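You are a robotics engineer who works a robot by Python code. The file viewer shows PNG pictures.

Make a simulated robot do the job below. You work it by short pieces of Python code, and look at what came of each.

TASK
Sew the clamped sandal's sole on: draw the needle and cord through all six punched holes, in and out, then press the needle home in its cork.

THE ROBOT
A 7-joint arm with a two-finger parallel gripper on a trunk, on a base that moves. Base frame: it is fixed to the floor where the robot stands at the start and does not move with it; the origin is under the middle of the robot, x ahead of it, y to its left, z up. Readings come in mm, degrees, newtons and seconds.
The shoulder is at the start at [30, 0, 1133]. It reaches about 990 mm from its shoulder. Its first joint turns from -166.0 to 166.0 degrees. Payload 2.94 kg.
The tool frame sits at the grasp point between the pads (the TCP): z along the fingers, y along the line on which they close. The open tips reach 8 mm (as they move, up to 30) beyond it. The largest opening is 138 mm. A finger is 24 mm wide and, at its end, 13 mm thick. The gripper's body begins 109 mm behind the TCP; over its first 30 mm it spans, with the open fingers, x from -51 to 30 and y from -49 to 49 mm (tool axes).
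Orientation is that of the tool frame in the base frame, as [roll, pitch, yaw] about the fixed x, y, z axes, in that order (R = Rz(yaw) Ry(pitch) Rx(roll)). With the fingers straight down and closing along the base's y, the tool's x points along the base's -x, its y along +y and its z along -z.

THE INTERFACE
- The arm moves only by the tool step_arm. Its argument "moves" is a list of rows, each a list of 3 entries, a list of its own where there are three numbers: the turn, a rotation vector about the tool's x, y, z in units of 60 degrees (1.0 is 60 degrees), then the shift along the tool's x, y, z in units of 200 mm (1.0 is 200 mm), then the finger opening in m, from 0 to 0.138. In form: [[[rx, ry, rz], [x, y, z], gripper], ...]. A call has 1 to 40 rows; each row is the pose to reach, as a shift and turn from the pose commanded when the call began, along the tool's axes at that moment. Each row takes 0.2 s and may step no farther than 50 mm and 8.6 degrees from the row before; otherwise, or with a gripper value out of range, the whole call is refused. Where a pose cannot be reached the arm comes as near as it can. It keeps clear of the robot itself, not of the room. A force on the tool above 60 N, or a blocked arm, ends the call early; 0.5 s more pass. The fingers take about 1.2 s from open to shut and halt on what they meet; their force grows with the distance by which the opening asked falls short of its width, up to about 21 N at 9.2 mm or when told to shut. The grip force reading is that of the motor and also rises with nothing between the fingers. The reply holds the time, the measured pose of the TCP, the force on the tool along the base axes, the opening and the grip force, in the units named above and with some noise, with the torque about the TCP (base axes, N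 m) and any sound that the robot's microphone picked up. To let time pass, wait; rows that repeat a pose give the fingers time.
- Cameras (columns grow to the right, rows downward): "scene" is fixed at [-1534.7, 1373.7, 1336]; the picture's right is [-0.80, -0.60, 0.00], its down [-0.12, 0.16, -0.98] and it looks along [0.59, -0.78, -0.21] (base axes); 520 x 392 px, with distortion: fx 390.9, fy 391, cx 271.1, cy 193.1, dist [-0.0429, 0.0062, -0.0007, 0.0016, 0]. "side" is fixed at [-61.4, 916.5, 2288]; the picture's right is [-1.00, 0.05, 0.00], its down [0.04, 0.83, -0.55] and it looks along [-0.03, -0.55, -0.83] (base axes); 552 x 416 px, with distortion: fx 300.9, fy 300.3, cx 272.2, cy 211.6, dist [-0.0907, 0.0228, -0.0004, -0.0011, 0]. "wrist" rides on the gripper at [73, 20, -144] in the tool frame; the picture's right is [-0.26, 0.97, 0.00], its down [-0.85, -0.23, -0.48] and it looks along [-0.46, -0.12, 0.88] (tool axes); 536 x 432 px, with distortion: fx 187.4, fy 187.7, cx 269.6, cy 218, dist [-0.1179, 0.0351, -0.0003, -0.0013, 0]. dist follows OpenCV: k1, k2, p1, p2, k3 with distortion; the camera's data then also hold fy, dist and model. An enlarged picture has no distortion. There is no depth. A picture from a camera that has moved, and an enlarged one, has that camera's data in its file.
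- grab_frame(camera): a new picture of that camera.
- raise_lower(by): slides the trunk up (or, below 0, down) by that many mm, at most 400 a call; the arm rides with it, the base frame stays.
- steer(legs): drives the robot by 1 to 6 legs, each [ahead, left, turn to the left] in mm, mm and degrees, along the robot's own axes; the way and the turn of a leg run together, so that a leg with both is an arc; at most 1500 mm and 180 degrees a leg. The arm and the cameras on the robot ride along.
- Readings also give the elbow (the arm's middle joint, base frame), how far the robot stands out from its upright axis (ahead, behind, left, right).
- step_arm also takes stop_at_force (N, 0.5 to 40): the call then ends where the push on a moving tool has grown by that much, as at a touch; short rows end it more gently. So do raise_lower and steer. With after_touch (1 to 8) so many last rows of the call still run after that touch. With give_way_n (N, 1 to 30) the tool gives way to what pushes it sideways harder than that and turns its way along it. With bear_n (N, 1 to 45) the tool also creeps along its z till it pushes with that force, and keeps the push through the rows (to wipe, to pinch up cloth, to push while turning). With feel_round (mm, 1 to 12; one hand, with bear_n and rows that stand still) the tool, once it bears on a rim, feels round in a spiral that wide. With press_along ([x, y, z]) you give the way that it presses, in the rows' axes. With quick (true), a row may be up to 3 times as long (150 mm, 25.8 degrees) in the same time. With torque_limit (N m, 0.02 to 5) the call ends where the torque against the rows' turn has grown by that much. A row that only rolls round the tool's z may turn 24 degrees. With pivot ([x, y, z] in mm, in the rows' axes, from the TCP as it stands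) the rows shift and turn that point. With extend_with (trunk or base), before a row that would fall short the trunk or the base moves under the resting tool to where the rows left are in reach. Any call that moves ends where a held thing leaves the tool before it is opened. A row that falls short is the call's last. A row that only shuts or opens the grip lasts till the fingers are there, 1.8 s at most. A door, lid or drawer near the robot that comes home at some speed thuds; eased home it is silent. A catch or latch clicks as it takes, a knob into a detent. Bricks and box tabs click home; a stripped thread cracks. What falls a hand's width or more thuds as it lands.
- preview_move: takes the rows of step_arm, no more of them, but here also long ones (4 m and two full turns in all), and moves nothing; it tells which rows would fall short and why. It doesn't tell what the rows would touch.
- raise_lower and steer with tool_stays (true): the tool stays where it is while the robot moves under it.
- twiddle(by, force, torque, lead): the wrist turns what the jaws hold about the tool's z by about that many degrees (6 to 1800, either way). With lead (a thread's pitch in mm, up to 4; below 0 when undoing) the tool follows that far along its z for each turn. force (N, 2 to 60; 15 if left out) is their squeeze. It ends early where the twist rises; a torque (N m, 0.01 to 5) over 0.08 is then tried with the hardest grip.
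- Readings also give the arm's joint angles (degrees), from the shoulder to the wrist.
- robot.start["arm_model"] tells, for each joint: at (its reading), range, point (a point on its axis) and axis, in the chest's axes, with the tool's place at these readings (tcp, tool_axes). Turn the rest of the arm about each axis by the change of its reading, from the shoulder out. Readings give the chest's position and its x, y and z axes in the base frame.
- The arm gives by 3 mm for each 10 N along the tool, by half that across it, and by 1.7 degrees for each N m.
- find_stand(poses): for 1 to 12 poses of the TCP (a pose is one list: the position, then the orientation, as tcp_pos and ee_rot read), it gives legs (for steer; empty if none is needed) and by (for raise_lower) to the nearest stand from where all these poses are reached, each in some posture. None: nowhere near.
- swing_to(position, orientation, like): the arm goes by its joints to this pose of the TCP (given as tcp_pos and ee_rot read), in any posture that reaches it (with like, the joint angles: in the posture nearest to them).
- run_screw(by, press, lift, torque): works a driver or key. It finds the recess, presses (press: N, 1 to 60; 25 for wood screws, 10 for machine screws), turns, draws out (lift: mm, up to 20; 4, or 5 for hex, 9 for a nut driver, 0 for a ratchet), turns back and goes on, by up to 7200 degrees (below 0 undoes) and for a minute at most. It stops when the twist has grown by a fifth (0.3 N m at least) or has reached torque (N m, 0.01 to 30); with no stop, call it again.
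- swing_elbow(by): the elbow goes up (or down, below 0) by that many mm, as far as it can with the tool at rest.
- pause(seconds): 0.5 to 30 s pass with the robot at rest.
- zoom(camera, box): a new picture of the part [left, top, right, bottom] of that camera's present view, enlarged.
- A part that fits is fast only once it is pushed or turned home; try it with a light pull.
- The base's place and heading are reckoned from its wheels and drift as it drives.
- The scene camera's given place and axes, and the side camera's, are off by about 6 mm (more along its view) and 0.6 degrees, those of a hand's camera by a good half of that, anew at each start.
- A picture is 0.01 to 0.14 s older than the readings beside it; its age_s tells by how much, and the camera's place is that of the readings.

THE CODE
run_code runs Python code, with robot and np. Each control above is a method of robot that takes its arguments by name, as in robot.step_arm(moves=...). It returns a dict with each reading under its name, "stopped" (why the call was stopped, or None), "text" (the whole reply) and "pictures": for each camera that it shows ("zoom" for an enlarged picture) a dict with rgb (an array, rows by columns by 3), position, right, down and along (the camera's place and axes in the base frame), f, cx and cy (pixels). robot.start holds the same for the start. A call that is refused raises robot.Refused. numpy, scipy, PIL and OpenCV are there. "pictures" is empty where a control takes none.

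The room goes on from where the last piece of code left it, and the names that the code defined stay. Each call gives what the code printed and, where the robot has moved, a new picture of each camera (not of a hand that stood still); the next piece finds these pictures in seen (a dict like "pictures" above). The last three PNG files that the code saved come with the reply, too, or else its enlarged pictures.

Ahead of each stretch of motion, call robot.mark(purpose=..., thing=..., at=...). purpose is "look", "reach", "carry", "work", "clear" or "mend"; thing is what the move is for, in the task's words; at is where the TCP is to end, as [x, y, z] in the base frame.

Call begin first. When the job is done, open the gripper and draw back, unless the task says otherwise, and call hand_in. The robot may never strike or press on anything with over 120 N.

Request:
begin()

```text
The code runs in /workdir/runs/start0.
t: 0.0
tcp_pos: [320.1, -248.3, 1162.7]
ee_rot: [179.9, -0.1, 180.0]
ft_force: [-0.5, 0.9, -0.9]
torque: [-0.01, 0.0, -0.02]
grip_width: 137.8
grip_force: 0.1
joint angles: [46.5, 0.1, 5.9, 104.9, 0.0, 75.0, -40.6]
elbow: [53.8, -22.6, 1494.0]
trunk travel left (down, up): [-353.0, 101.0]
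robot x, y, heading: [2.6, 2.3, -0.3]
stands out: [371.0, 283.0, 283.0, 342.0]
chest position: [0.7, 0.5, 1131.2]
chest axes: [[1.0, 0.0, 0.0], [0.0, 1.0, 0.0], [0.0, 0.0, 1.0]]
at 0 s; pictures: scene, wrist, side
```

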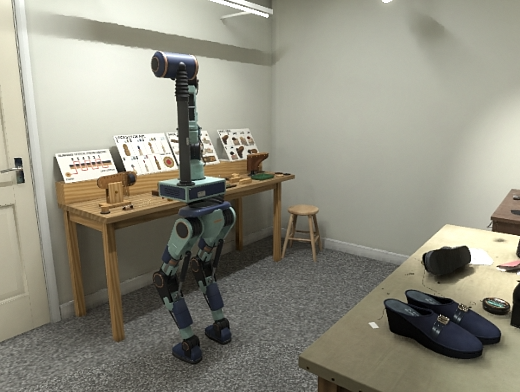

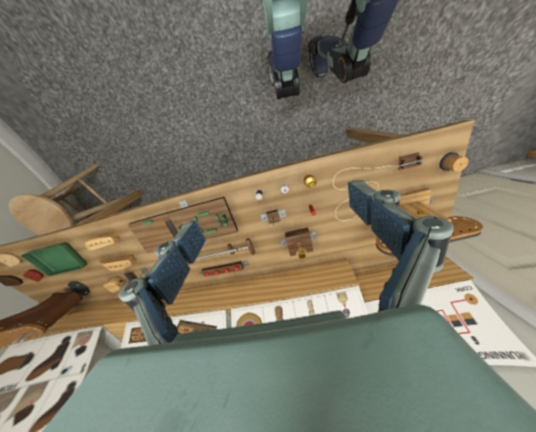

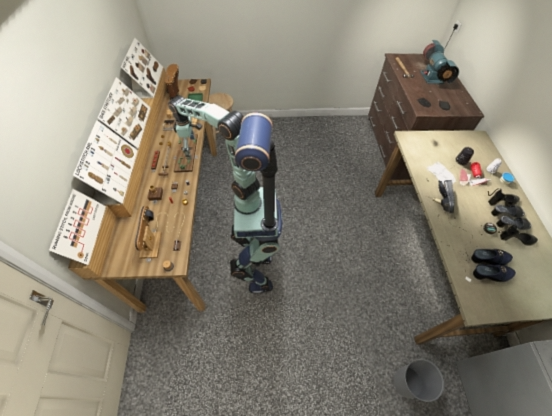

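```python
import cv2
from PIL import Image
print(robot.start.keys())
print(robot.start['arm_model'])
r=robot.zoom(camera='side',box=[110,190,210,290])
r=robot.zoom(camera='scene',box=[50,140,150,220])
r=robot.zoom(camera='wrist',box=[320,120,500,280])
print({k:v for k,v in r['pictures']['zoom'].items() if k!='rgb'}, r['pictures']['zoom']['rgb'].shape)
```

```text
dict_keys(['stopped', 'text', 't', 'tcp_pos', 'ee_rot', 'ft_force', 'torque', 'grip_width', 'grip_force', 'joint angles', 'elbow', 'trunk travel left (down, up)', 'robot x, y, heading', 'stands out', 'chest position', 'chest axes', 'pictures', 'arm_model'])
{'at': [46.53, 0.12, 5.94, 104.86, -0.02, 75.02, -40.59], 'range': [[-164.0, 164.0], [-84.0, 118.0], [-147.0, 147.0], [2.0, 147.0], [-164.0, 164.0], [-115.0, 115.0], [-172.0, 172.0]], 'point': [[30.0, 0.0, -140.0], [30.0, 0.0, 0.0], [30.2, -0.2, 108.0], [56.5, -22.8, 359.9], [145.4, -99.0, 364.0], [320.0, -248.5, 302.5], [320.0, -248.5, 232.5]], 'axis': [[0.0, 0.0, -1.0], [0.7257, 0.688, 0.0], [0.0015, -0.0015, 1.0], [0.6506, 0.7594, 0.0002], [0.7336, -0.6285, -0.2585], [0.6506, 0.7594, -0.0001], [0.0, -0.0001, -1.0]], 'slides': [False, False, False, False, False, False, False], 'tcp': [320.0, -248.6, 30.5], 'tool_axes': [[-1.0, 0.0, 0.0], [0.0, 1.0, -0.0001], [0.0, -0.0001, -1.0]]}
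{'position': array([ 246.2, -228.7, 1307. ]), 'right': array([ 2.620e-01,  9.651e-01, -7.000e-04]), 'down': array([ 0.8488, -0.2301,  0.4761]), 'along': array([ 0.4594, -0.1254, -0.8794]), 'f': 460.2, 'cx': -110.0, 'cy': 264.8, 'age_s': 0.038} (434, 536, 3)
at 0 s; pictures: 002_zoom.png, 003_zoom.png, 004_zoom.png
```

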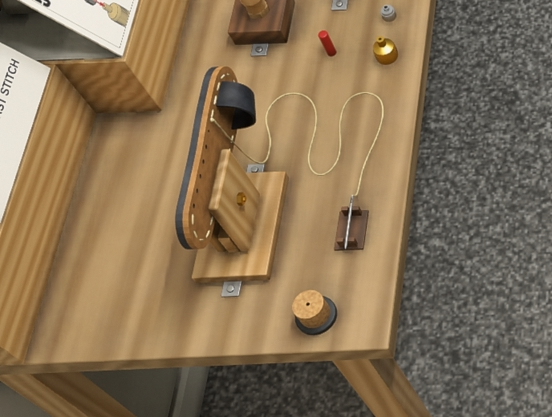

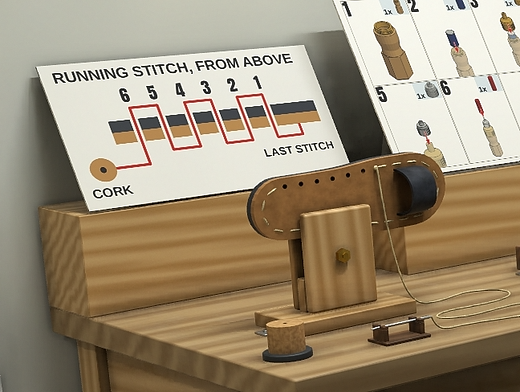

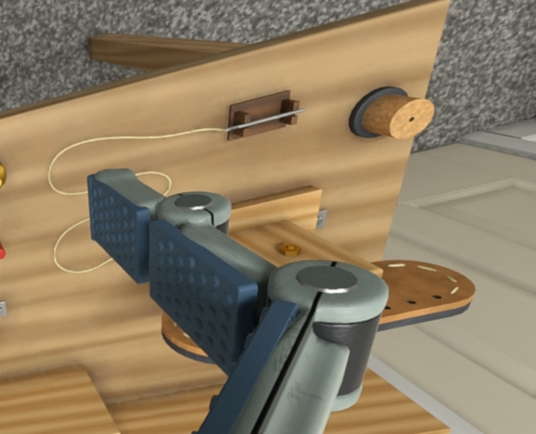

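```python
Z={}
def zm(name,cam,box,up=2):
    r=robot.zoom(camera=cam,box=box); p=r['pictures']['zoom']; Z[name]=p
    im=Image.fromarray(p['rgb']); im=im.resize((im.width*up,im.height*up),Image.LANCZOS); im.save(name+'.png')
    print(name,{k:(np.round(v,4).tolist() if k!='model' else v) for k,v in p.items() if k!='rgb'},p['rgb'].shape)
    return p
zm('poster','scene',[52,145,120,190])
zm('sc_sandal','scene',[92,165,142,205])
zm('sc_needle','scene',[95,190,140,220]);
```

```text
poster {'position': [-1534.7, 1373.7, 1336.0], 'right': [-0.7997, -0.6004, 0.0], 'down': [-0.1237, 0.1648, -0.9785], 'along': [0.5875, -0.7826, -0.206], 'f': 2887.3, 'cx': 1645.4, 'cy': 386.9, 'age_s': 0.088} (392, 520, 3)
sc_sandal {'position': [-1534.7, 1373.7, 1336.0], 'right': [-0.7997, -0.6004, 0.0], 'down': [-0.1237, 0.1648, -0.9785], 'along': [0.5875, -0.7826, -0.206], 'f': 3783.0, 'cx': 1765.3, 'cy': 274.4, 'age_s': 0.088} (392, 520, 3)
sc_needle {'position': [-1534.7, 1373.7, 1336.0], 'right': [-0.7997, -0.6004, 0.0], 'down': [-0.1237, 0.1648, -0.9785], 'along': [0.5875, -0.7826, -0.206], 'f': 4407.2, 'cx': 2007.3, 'cy': 59.4, 'age_s': 0.088} (392, 520, 3)
at 0 s; pictures: poster.png, sc_sandal.png, sc_needle.png
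```

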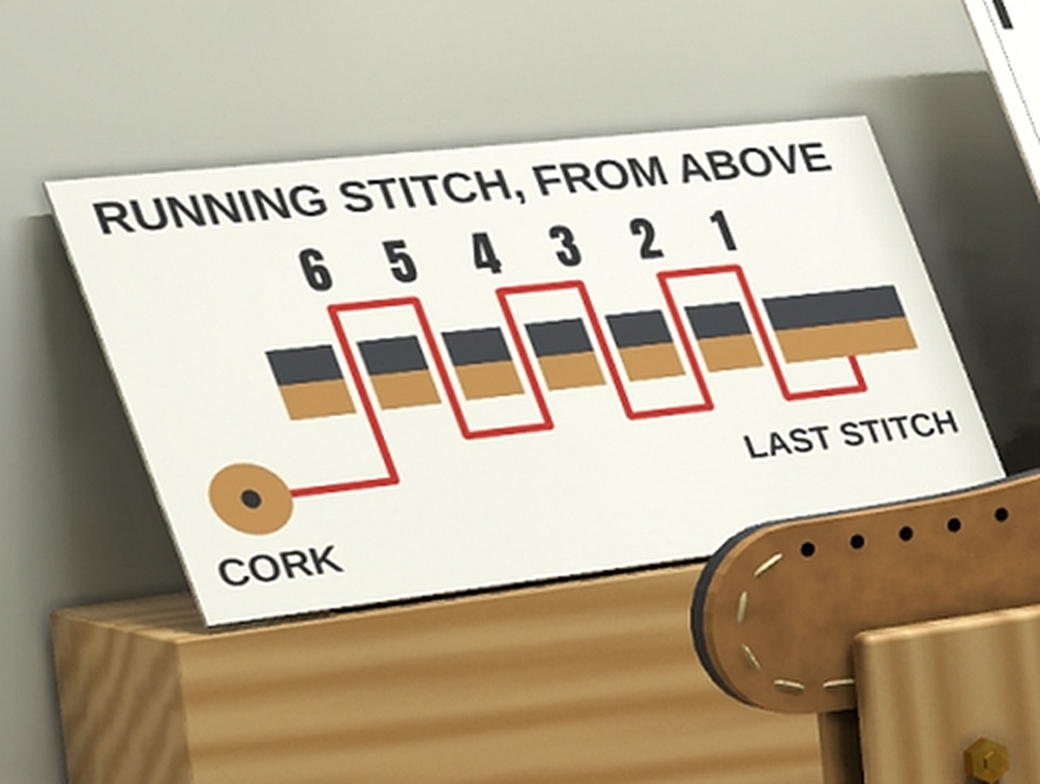

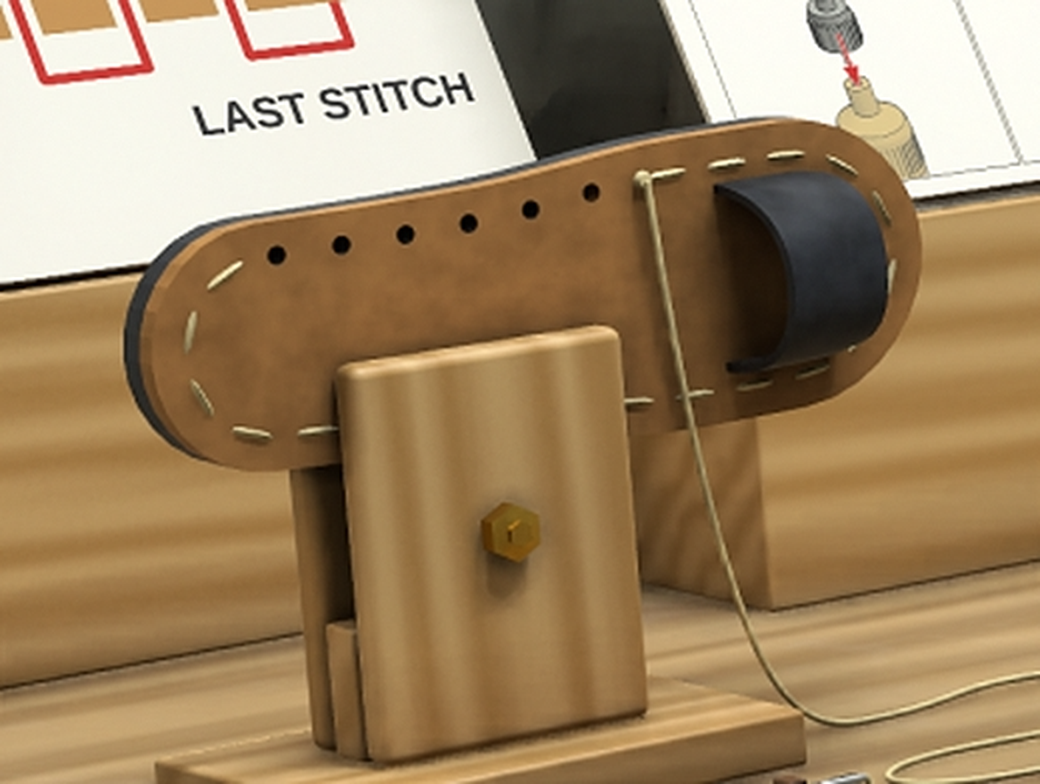

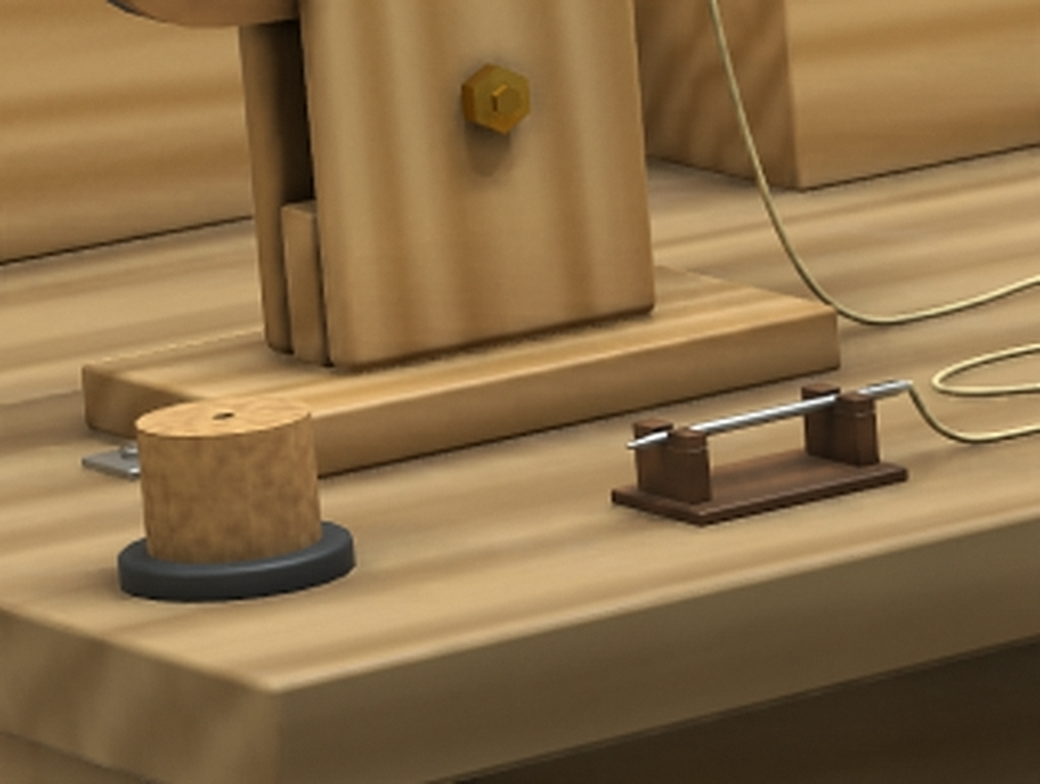

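```python
zm('sd_sandal','side',[125,200,170,260])
zm('sd_needle','side',[155,232,195,275])
zm('wr_needle','wrist',[390,135,480,190]);
```

```text
sd_sandal {'position': [-61.4, 916.5, 2288.0], 'right': [-0.9989, 0.0459, 0.0], 'down': [0.0383, 0.8338, -0.5507], 'along': [-0.0252, -0.5501, -0.8347], 'f': 2042.1, 'cx': 1136.4, 'cy': 80.4, 'age_s': 0.071} (417, 552, 3)
sd_needle {'position': [-61.4, 916.5, 2288.0], 'right': [-0.9989, 0.0459, 0.0], 'down': [0.0383, 0.8338, -0.5507], 'along': [-0.0252, -0.5501, -0.8347], 'f': 2847.1, 'cx': 1206.7, 'cy': -194.6, 'age_s': 0.071} (417, 552, 3)
wr_needle {'position': [246.2, -228.7, 1307.0], 'right': [0.262, 0.9651, -0.0007], 'down': [0.8488, -0.2301, 0.4761], 'along': [0.4594, -0.1254, -0.8794], 'f': 931.2, 'cx': -631.2, 'cy': 518.9, 'age_s': 0.038} (434, 536, 3)
at 0 s; pictures: sd_sandal.png, sd_needle.png, wr_needle.png
```

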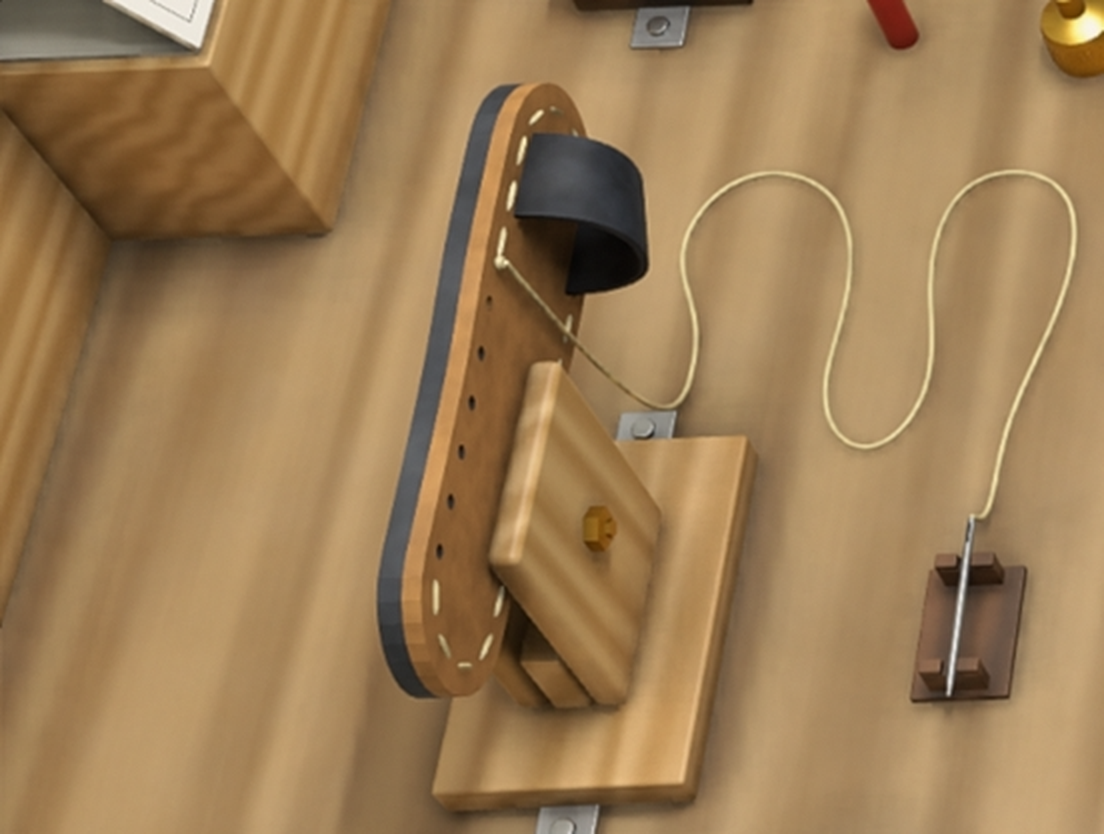

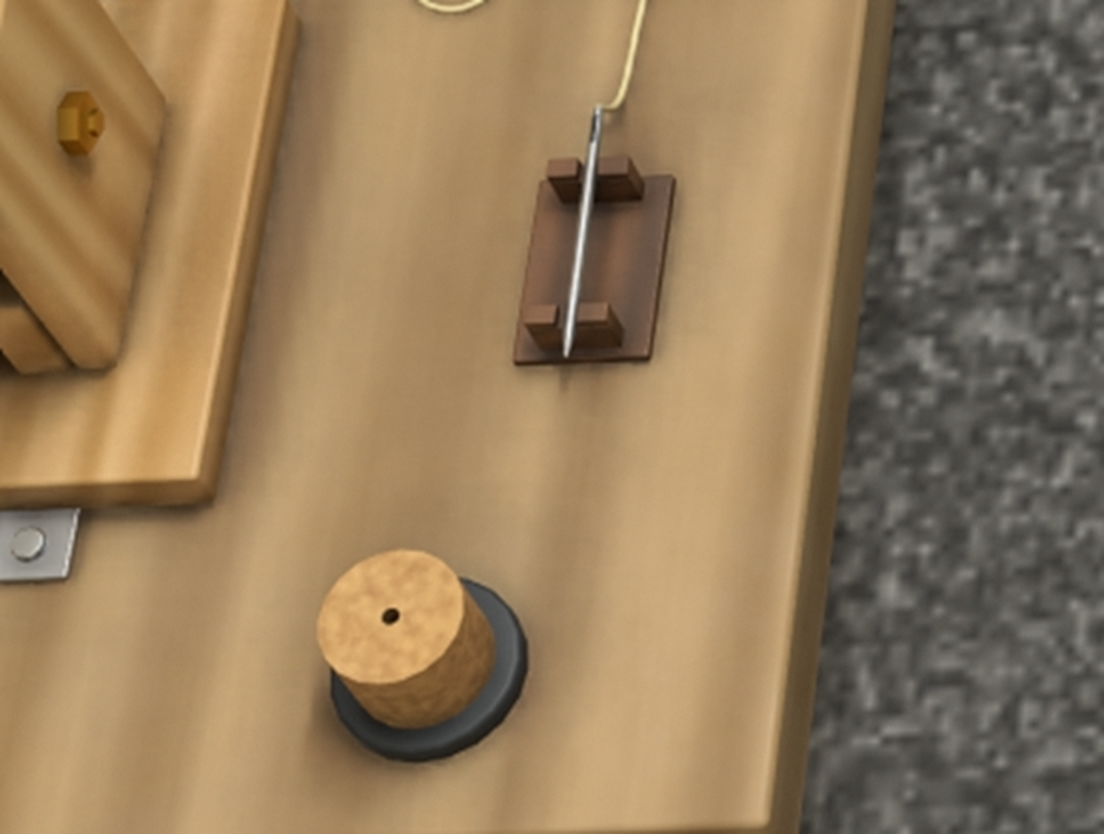

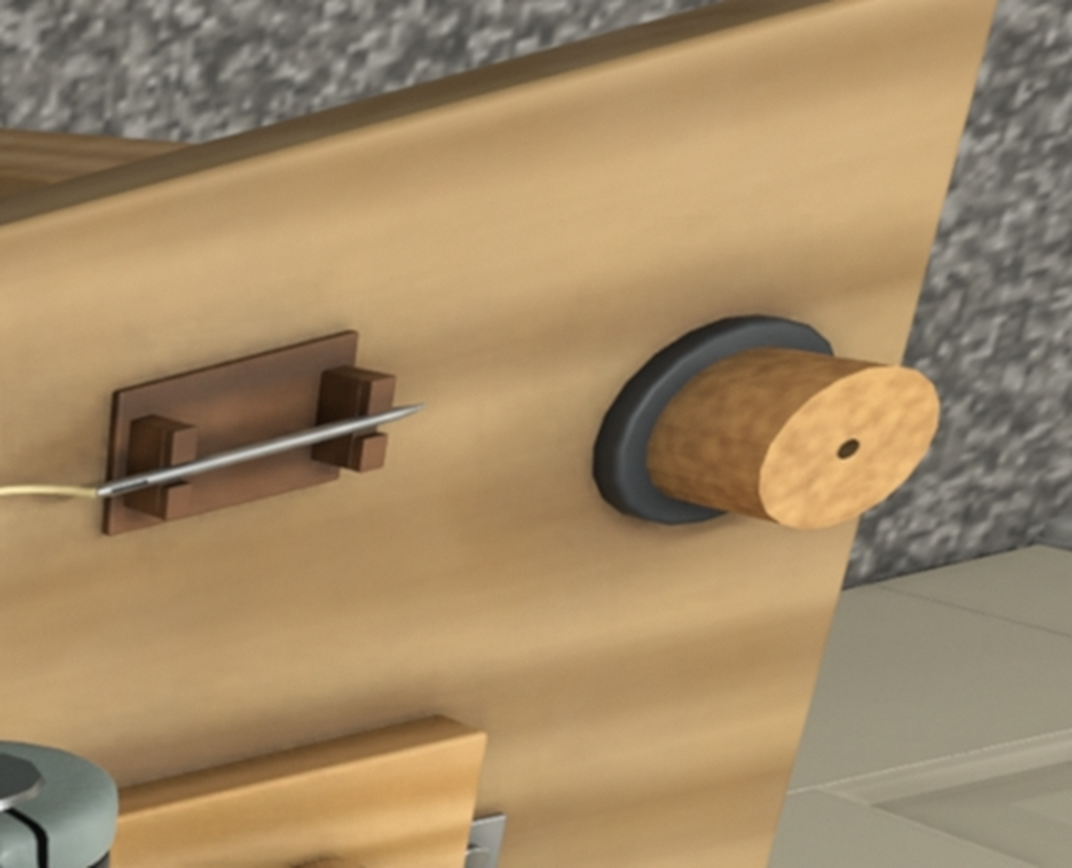

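```python
np.set_printoptions(precision=2,suppress=True,linewidth=150)
def ray(p,u,v,up=2):
    u=(u+0.5)/up-0.5; v=(v+0.5)/up-0.5
    d=np.array(p['right'])*(u-p['cx'])/p['f']+np.array(p['down'])*(v-p['cy'])/p['f']+np.array(p['along'])
    return np.array(p['position'],float),d/np.linalg.norm(d)
def tri(rays):
    A=np.zeros((3,3));b=np.zeros(3)
    for o,d in rays:
        M=np.eye(3)-np.outer(d,d);A+=M;b+=M@o
    X=np.linalg.solve(A,b)
    return X,[round(float(np.linalg.norm(np.cross(X-o,d))),1) for o,d in rays]
def T(*obs): return tri([ray(Z[n],u,v) for n,u,v in obs])
hs=[(591,191),(530,209),(468,223),(405,234),(341,244),(276,255)]
hd=[(489,301),(481,353),(472,402),(461,451),(450,501),(439,551)]
for a,b in zip(hs,hd): print(T(('sc_sandal',*a),('sd_sandal',*b)))
print('knot',T(('sc_sandal',642,178),('sd_sandal',501,262)))
print('tip',T(('sc_needle',628,446),('sd_needle',567,357)),T(('sc_needle',628,446),('sd_needle',567,357),('wr_needle',424,406)))
print('eye',T(('sc_needle',912,385),('sd_needle',598,106)),T(('sc_needle',912,385),('sd_needle',598,106),('wr_needle',99,493)))
print('cork',T(('sc_needle',224,414),('sd_needle',391,616)),T(('sc_needle',224,414),('sd_needle',391,616),('wr_needle',848,448)))
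print('corner',T(('sc_needle',275,690),('sd_needle',770,826)))
print('rest corner',T(('sc_needle',700,518),('sd_needle',648,359)),T(('sc_needle',700,518),('sd_needle',648,359),('wr_needle',357,333)))
print('clamp top',T(('sc_sandal',350,375),('sd_sandal',515,567)),T(('sc_sandal',615,330),('sd_sandal',560,363)))
```

```text
(array([578.71,  73.46, 962.38]), [1.8, 1.8])
(array([578.6 ,  94.63, 959.51]), [1.9, 1.9])
(array([578.58, 115.32, 957.98]), [1.7, 1.7])
(array([578.84, 136.03, 957.34]), [1.8, 1.8])
(array([578.79, 157.  , 957.09]), [1.8, 1.8])
(array([578.93, 177.7 , 956.59]), [1.8, 1.8])
knot (array([576.44,  57.31, 964.55]), [1.9, 1.9])
tip (array([436.84, 166.69, 799.22]), [1.5, 1.5]) (array([438.92, 167.89, 801.55]), [4.1, 2.4, 5.6])
eye (array([438.7 ,  84.1 , 798.64]), [1.6, 1.6]) (array([439.75,  86.79, 802.18]), [5.2, 1.7, 6.2])
cork (array([468.  , 254.72, 820.27]), [1.4, 1.4]) (array([469.85, 255.63, 822.58]), [3.8, 2.3, 5.1])
corner (array([368.47, 303.91, 777.94]), [1.3, 1.3])
rest corner (array([418.95, 159.62, 781.84]), [1.6, 1.6]) (array([420.9 , 161.21, 784.46]), [4.5, 2.3, 5.9])
clamp top (array([566.67, 165.06, 919.57]), [2.1, 2.1]) (array([565.83,  76.95, 920.74]), [1.6, 1.6])
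at 0 s; pictures: none, as the robot has not moved
```

```python
def onplane(p,u,v,ax,val,up=2):
    o,d=ray(p,u,v,up); return o+d*(val-o[ax])/d[ax]
pts=[(665,408),(685,392),(696,340),(688,290),(683,255),(700,212),(735,184),(775,174),(820,186),(845,220),(850,270),(838,330),(826,385),(836,428),(866,446),(900,432),(925,390),(931,340),(931,280),(942,220),(975,183),(1020,172),(1058,188),(1074,230),(1064,290),(1035,360),(1008,425),(995,480),(988,512)]
P=np.array([onplane(Z['sd_sandal'],u,v,2,779) for u,v in pts]);print(P[[0,7,14,21,-1]])
L=np.linalg.norm(np.diff(P,axis=0),axis=1).sum();print(L, np.linalg.norm(P[0]-[576,57,964]),np.linalg.norm(P[-1]-[438.7,84,798.6]))
print('back board foot',onplane(Z['sd_sandal'],108,238,2,778),onplane(Z['sd_sandal'],333,232,2,778),onplane(Z['sd_sandal'],0,620,2,778))
print('sole top',[onplane(Z['sd_sandal'],u,450,2,969) for u in (409,430,447)])
print('clamp base',[onplane(Z['sd_sandal'],u,v,2,796) for u,v in ((434,792),(688,782),(748,438))])
zm('sd_back','side',[40,150,180,300]);zm('sc_back','scene',[45,120,185,235]);zm('wr_sole','wrist',[440,205,490,245]);
```

```text
[[ 582.67   16.26  779.  ]
 [ 554.47 -101.66  779.  ]
 [ 494.54   38.86  779.  ]
 [ 446.5   -97.75  779.  ]
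 [ 438.94   73.11  779.  ]]
660.8517249355829 189.5501576712072 22.42345350872696
back board foot [841.16 -81.97 778.  ] [743.5 -80.6 778. ] [839.83 104.69 778.  ]
sole top [array([593.05, 143.31, 969.  ]), array([585.3 , 143.67, 969.  ]), array([579.02, 143.96, 969.  ])]
clamp base [array([637.06, 199.47, 796.  ]), array([537.01, 199.74, 796.  ]), array([538.21,  42.61, 796.  ])]
sd_back {'position': [-61.4, 916.5, 2288.0], 'right': [-0.9989, 0.0459, 0.0], 'down': [0.0383, 0.8338, -0.5507], 'along': [-0.0252, -0.5501, -0.8347], 'f': 791.4, 'cx': 720.6, 'cy': 170.6, 'age_s': 0.071} (417, 552, 3)
sc_back {'position': [-1534.7, 1373.7, 1336.0], 'right': [-0.7997, -0.6004, 0.0], 'down': [-0.1237, 0.1648, -0.9785], 'along': [0.5875, -0.7826, -0.206], 'f': 1308.8, 'cx': 790.1, 'cy': 248.4, 'age_s': 0.088} (392, 520, 3)
wr_sole {'position': [246.2, -228.7, 1307.0], 'right': [0.262, 0.9651, -0.0007], 'down': [0.8488, -0.2301, 0.4761], 'along': [0.4594, -0.1254, -0.8794], 'f': 1687.1, 'cx': -1679.4, 'cy': 146.0, 'age_s': 0.038} (434, 536, 3)
at 0 s; pictures: sd_back.png, sc_back.png, wr_sole.png
```

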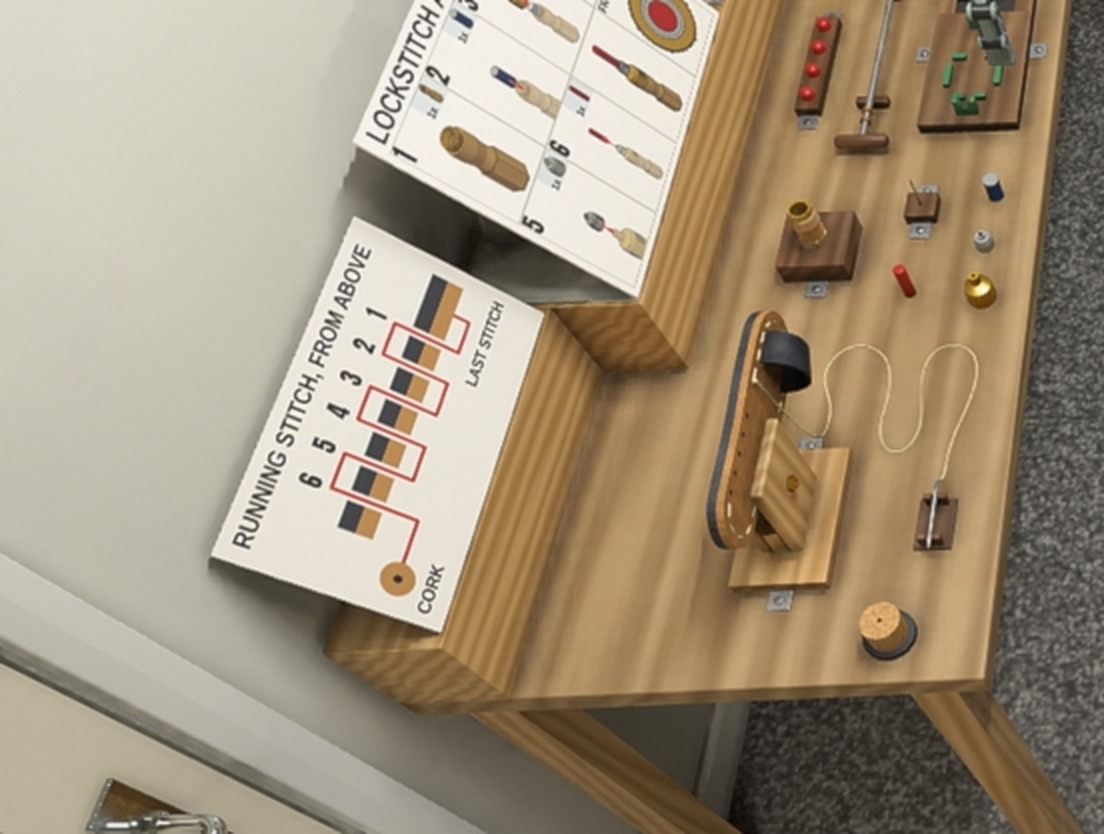

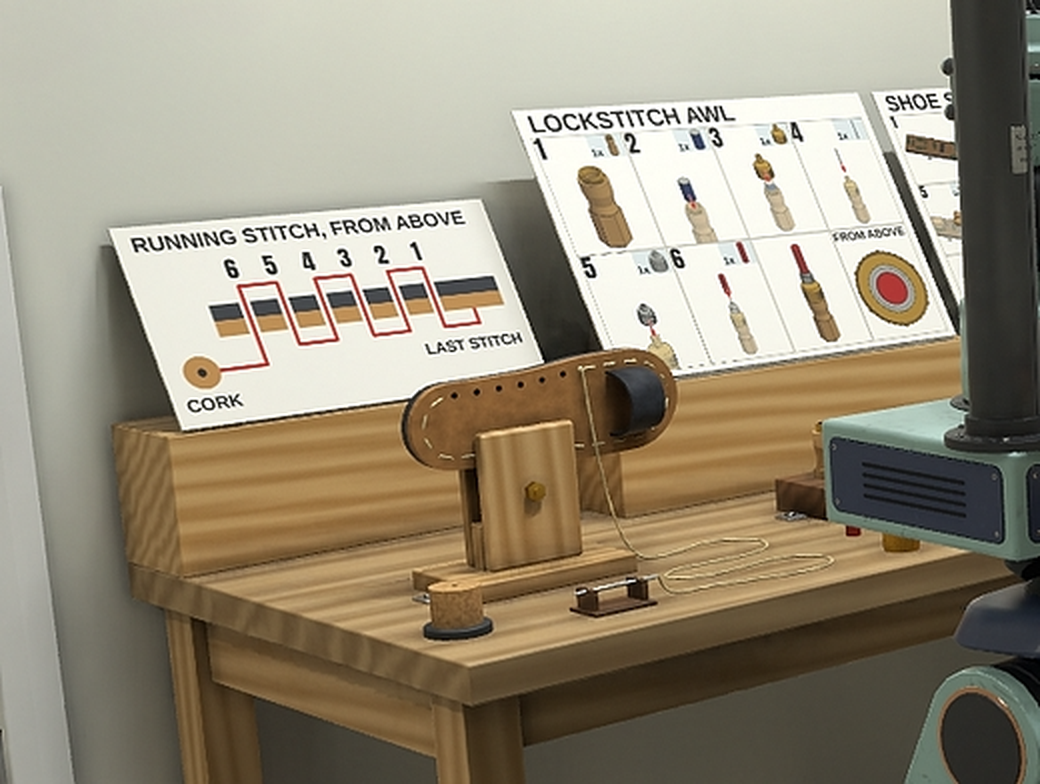

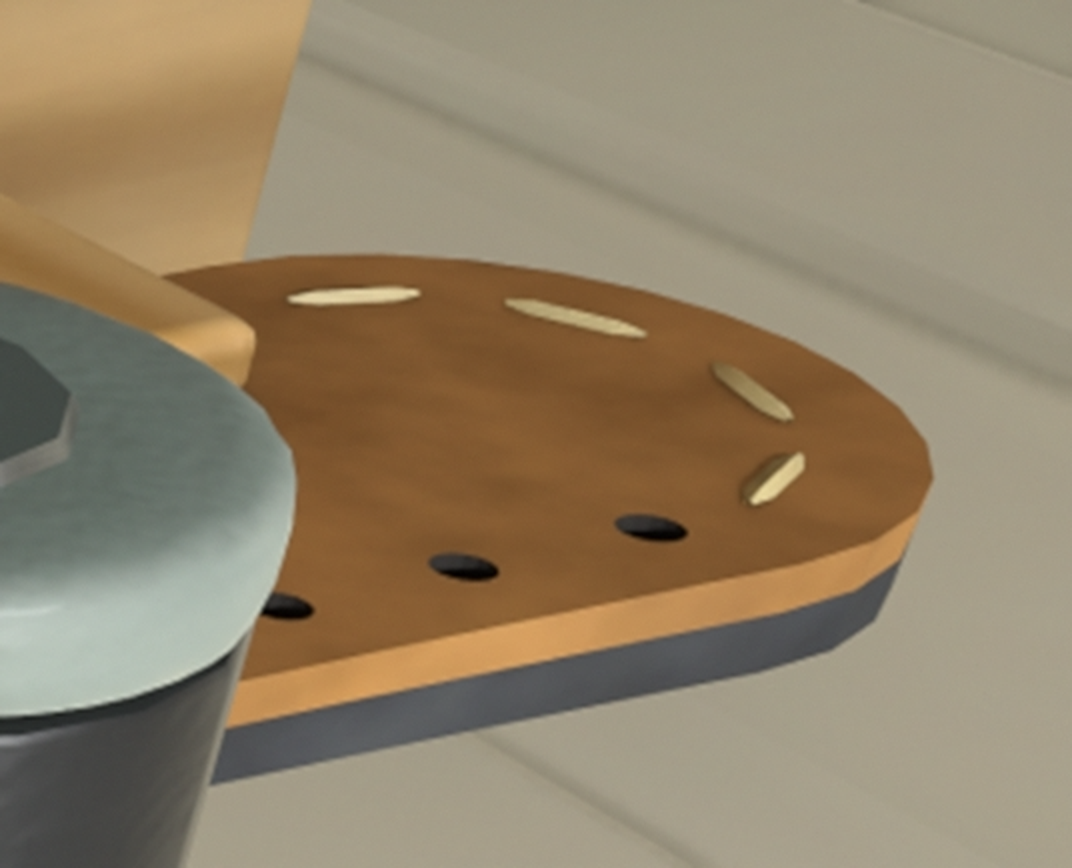

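```python
from scipy.spatial.transform import Rotation as Ro, Slerp
from scipy.ndimage import gaussian_filter1d
R0=np.diag([-1.,1,-1])
def Rz(a): return Ro.from_euler('z',a,degrees=True).as_matrix()
def Ry(a): return Ro.from_euler('y',a,degrees=True).as_matrix()
def Rx(a): return Ro.from_euler('x',a,degrees=True).as_matrix()
def Rd(psi): return Rz(psi)@R0
def Rof(r): return Ro.from_euler('xyz',r['ee_rot'],degrees=True).as_matrix()
def eul(R): return Ro.from_matrix(R).as_euler('xyz',degrees=True)
class S: pass
S.last=robot.start; S.p=np.array(robot.start['tcp_pos'],float); S.R=R0.copy(); S.g=138.
def row(p,R,g):
    return [(Ro.from_matrix(S.R.T@R).as_rotvec(degrees=True)/60).tolist(),(S.R.T@(np.array(p,float)-S.p)/200).tolist(),float(np.clip(g,0,138))/1000]
def plan(wps,v=40,w=7.5,smooth=0.8,nmin=2):
    # wps: (p,R,g[,v]); rounded corners, eased ends
    Ps=[S.p]+[np.array(x[0],float) for x in wps];Rs=[S.R]+[x[1] for x in wps];G=[S.g]+[x[2] for x in wps]
    t=[0]
    for i,x in enumerate(wps):
        vv=x[3] if len(x)>3 else v
        t.append(t[-1]+max(np.linalg.norm(Ps[i+1]-Ps[i])/vv,np.degrees(Ro.from_matrix(Rs[i].T@Rs[i+1]).magnitude())/w,0.5))
    t=np.array(t);pad=2*smooth;dt=0.02
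    tt=np.arange(-pad,t[-1]+pad+dt,dt);tc=np.clip(tt,0,t[-1])
    P=np.stack([np.interp(tc,t,[p[k] for p in Ps]) for k in range(3)],1);g=np.interp(tc,t,G)
    Q=Slerp(t,Ro.from_matrix(np.array(Rs)))(tc).as_quat()
    for i in range(1,len(Q)):
        if Q[i]@Q[i-1]<0:Q[i]*=-1
    if smooth>0:
        P=gaussian_filter1d(P,smooth/dt,axis=0,mode='nearest',truncate=2);Q=gaussian_filter1d(Q,smooth/dt,axis=0,mode='nearest',truncate=2)
    n=max(nmin,int(np.ceil(tt[-1]-tt[0]-0.03)));idx=np.round(np.linspace(0,len(tt)-1,n+1)).astype(int)[1:]
    out=[(P[i],Ro.from_quat(Q[i]).as_matrix(),g[i]) for i in idx];out[-1]=(Ps[-1],Rs[-1],G[-1])
    return out
def rep(r):
    print('t',r['t'],'tcp',r['tcp_pos'],'rot',r['ee_rot'],'F',r['ft_force'],'Tq',r['torque'],'w',r['grip_width'],r['grip_force'],'stop',r['stopped'])
    print('   q',r['joint angles'],'base',r['robot x, y, heading'],'chest',r['chest position'],'cmd',S.p)
def run(poses,verbose=False,**kw):
    for k in range(0,len(poses),40):
        ch=poses[k:k+40]
        r=robot.step_arm(moves=[row(*x) for x in ch],**kw);S.last=r
        if r['stopped']:
            S.p=np.array(r['tcp_pos'],float);S.R=Rof(r);S.g=ch[-1][2];print(r['text']);return r
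        S.p,S.R,S.g=np.array(ch[-1][0],float),ch[-1][1],ch[-1][2]
    if verbose: print(r['text'])
    else:
        rep(r)
        std=('t:','tcp_pos','ee_rot','ft_force','torque','grip_','joint angles','elbow','trunk travel','robot x','stands out','chest ')
        ex=[l for l in r['text'].split('\n') if not l.startswith(std)]
        if ex: print('   ',ex)
    return r
def prev(poses):
    r=robot.preview_move(moves=[row(*x[:3]) for x in poses]);print(r['text']);return r
for nm,uv in dict(a=(564,160),b=(562,178),c=(614,157),d=(612,175),e=(543,307),f=(541,325),g=(594,305),h=(592,323)).items():
    print(nm,onplane(Z['sd_needle'],*uv,2,801))
prev([([438,121,900],Rd(90),30),([438,121,822],Rd(90),30),([438,121,900],Rd(90),0),([520,73,985],Rd(0),0),([650,73,985],Rd(0),0),([680,130,985],Rd(90),0),([660,95,985],Rd(179.9),0),([520,95,985],Rd(179.9),0)]);
zm('f0','wrist',[110,170,460,350]);
```

```text
a [446.14 104.69 801.  ]
b [445.93 110.66 801.  ]
c [431.57 104.36 801.  ]
d [431.39 110.33 801.  ]
e [445.84 152.69 801.  ]
f [445.64 158.47 801.  ]
g [431.17 152.72 801.  ]
h [431.   158.51 801.  ]
every row is in reach
f0 {'position': [246.2, -228.7, 1307.0], 'right': [0.262, 0.9651, -0.0007], 'down': [0.8488, -0.2301, 0.4761], 'along': [0.4594, -0.1254, -0.8794], 'f': 258.6, 'cx': 242.9, 'cy': 152.2, 'age_s': 0.038} (434, 536, 3)
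at 0 s; pictures: scene, wrist, side, f0.png
```

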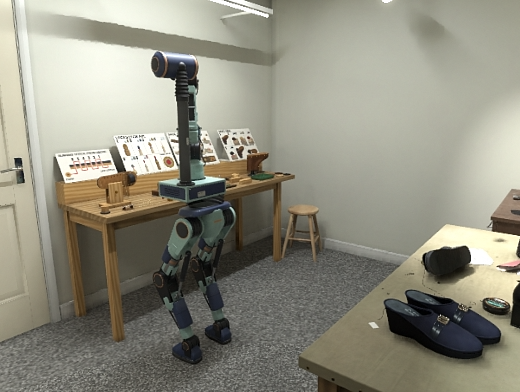

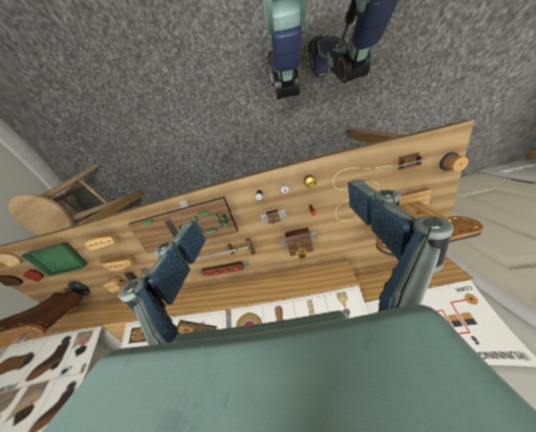

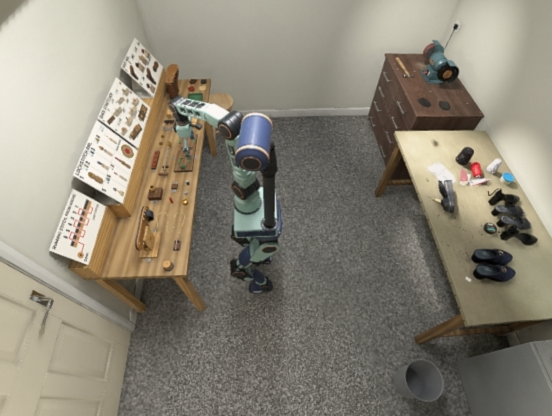

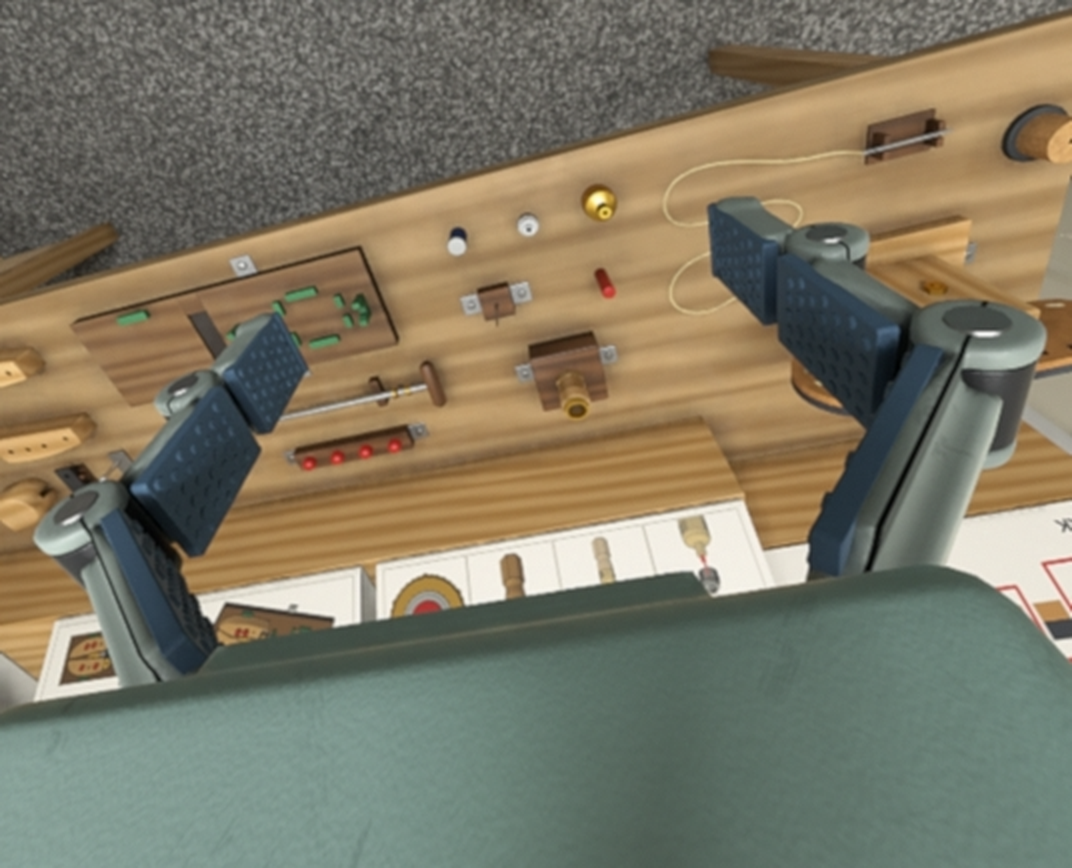

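```python
zm('f0L','wrist',[150,205,220,265]);zm('f0R','wrist',[335,170,405,230]);
robot.mark(purpose='reach',thing='needle',at=[438,90,822])
r=run(plan([([430,60,990],Rd(80),40),([438,90,875],Rd(90),24,30)],v=45,w=8),verbose=True)
```

```text
f0L {'position': [246.2, -228.7, 1307.0], 'right': [0.262, 0.9651, -0.0007], 'down': [0.8488, -0.2301, 0.4761], 'along': [0.4594, -0.1254, -0.8794], 'f': 1289.8, 'cx': 873.2, 'cy': 93.4, 'age_s': 0.038} (434, 536, 3)
f0R {'position': [246.2, -228.7, 1307.0], 'right': [0.262, 0.9651, -0.0007], 'down': [0.8488, -0.2301, 0.4761], 'along': [0.4594, -0.1254, -0.8794], 'f': 1269.3, 'cx': -448.5, 'cy': 347.2, 'age_s': 0.038} (434, 536, 3)
t: 3.9
tcp_pos: [438.4, 90.6, 875.3]
ee_rot: [179.9, 0.1, -90.4]
ft_force: [0.8, -0.3, -0.5]
torque: [0.01, 0.0, -0.05]
grip_width: 25.4
grip_force: 0.0
joint angles: [9.0, 31.9, 25.4, 119.3, -24.0, 33.7, -56.5]
elbow: [246.5, -19.1, 1421.7]
joints allow a turn about the tool's z of: [300.0, -150.0]
trunk travel left (down, up): [-353.0, 101.0]
robot x, y, heading: [2.6, 2.3, -0.3]
stands out: [492.0, 283.0, 283.0, 283.0]
chest position: [0.7, 0.5, 1131.1]
chest axes: [[1.0, 0.0, 0.0], [0.0, 1.0, 0.0], [0.0, 0.0, 1.0]]
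at 4 s; pictures: scene, wrist, side, f0L.png, f0R.png
```

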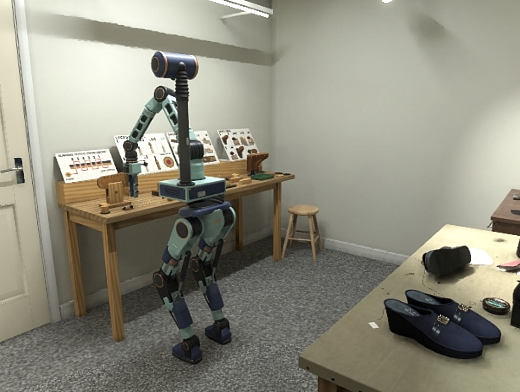

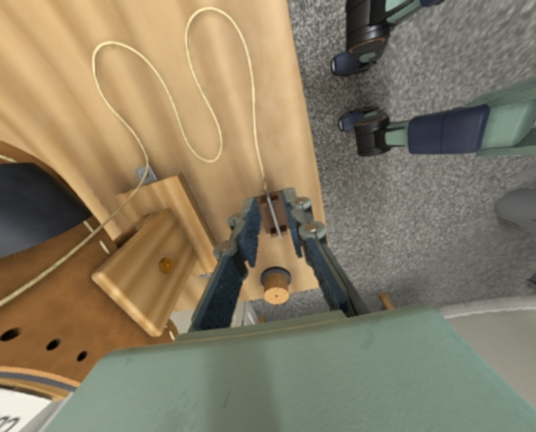

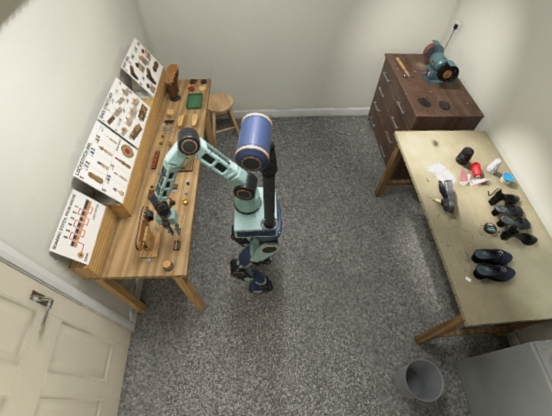

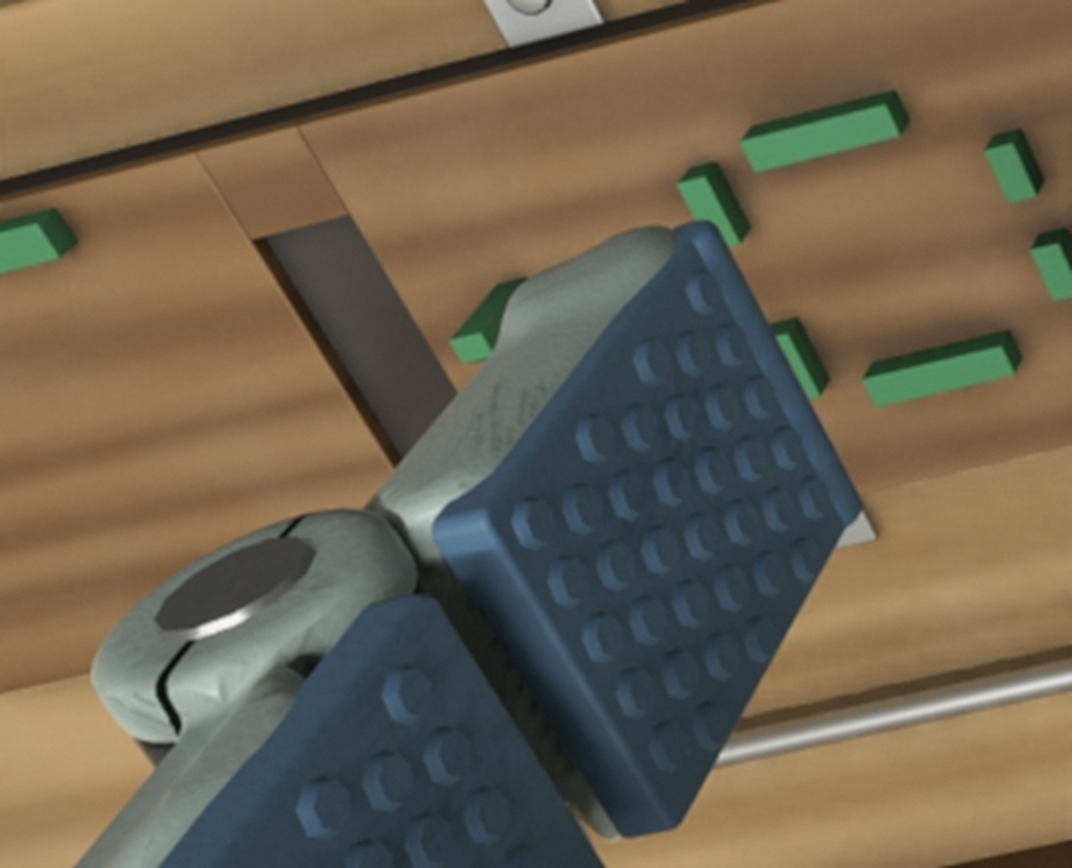

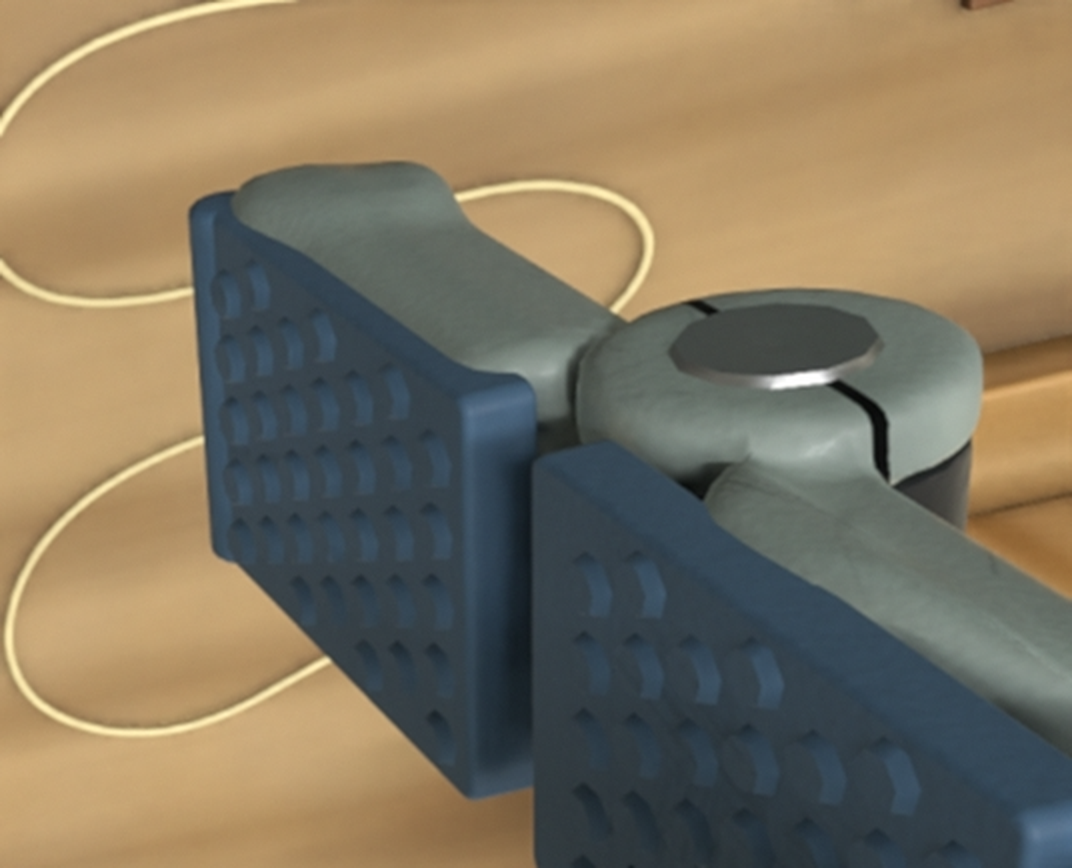

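```python
def zm(name,cam,box,up=2,save=True):
    r=robot.zoom(camera=cam,box=[float(b) for b in box]); p=r['pictures']['zoom']; p['cam']=cam;p['tcp']=np.array(S.last['tcp_pos']);p['R']=Rof(S.last);Z[name]=p
    if save:
        im=Image.fromarray(p['rgb']); im=im.resize((im.width*up,im.height*up),Image.LANCZOS); im.save(name+'.png')
    return p
for n in Z:
    Z[n]['cam']='scene' if n.startswith(('sc','poster')) else 'side' if n.startswith('sd') else 'wrist'
p=zm('w1','wrist',[228,170,318,242]);print({k:v for k,v in p.items() if k!='rgb'})
zm('sc1','scene',[112,183,152,213]);zm('sd1','side',[155,220,195,255]);
r=robot.grab_frame(camera='wrist');print(r.keys(),r['text'],{k:v for k,v in r['pictures']['wrist'].items() if k!='rgb'})
```

```text
{'position': array([ 418.1,   16.8, 1020. ]), 'right': array([-0.96,  0.27, -0.  ]), 'down': array([0.23, 0.85, 0.47]), 'along': array([ 0.13,  0.46, -0.88]), 'f': 1099.7, 'cx': 247.0, 'cy': 288.6, 'age_s': 0.034, 'cam': 'wrist', 'tcp': array([438.4,  90.6, 875.3]), 'R': array([[-0.01, -1.  , -0.  ],
       [-1.  ,  0.01,  0.  ],
       [-0.  ,  0.  , -1.  ]])}
dict_keys(['stopped', 'text', 'taken', 'pictures']) taken {'position': array([ 418.1,   16.8, 1020. ]), 'right': array([-0.96,  0.27, -0.  ]), 'down': array([0.23, 0.85, 0.47]), 'along': array([ 0.13,  0.46, -0.88]), 'f': 187.4, 'cx': 269.6, 'cy': 218.0, 'fy': 187.7, 'dist': array([-0.12,  0.04, -0.  , -0.  ,  0.  ]), 'model': 'radial', 'age_s': 0.034}
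at 4 s; pictures: w1.png, sc1.png, sd1.png
```

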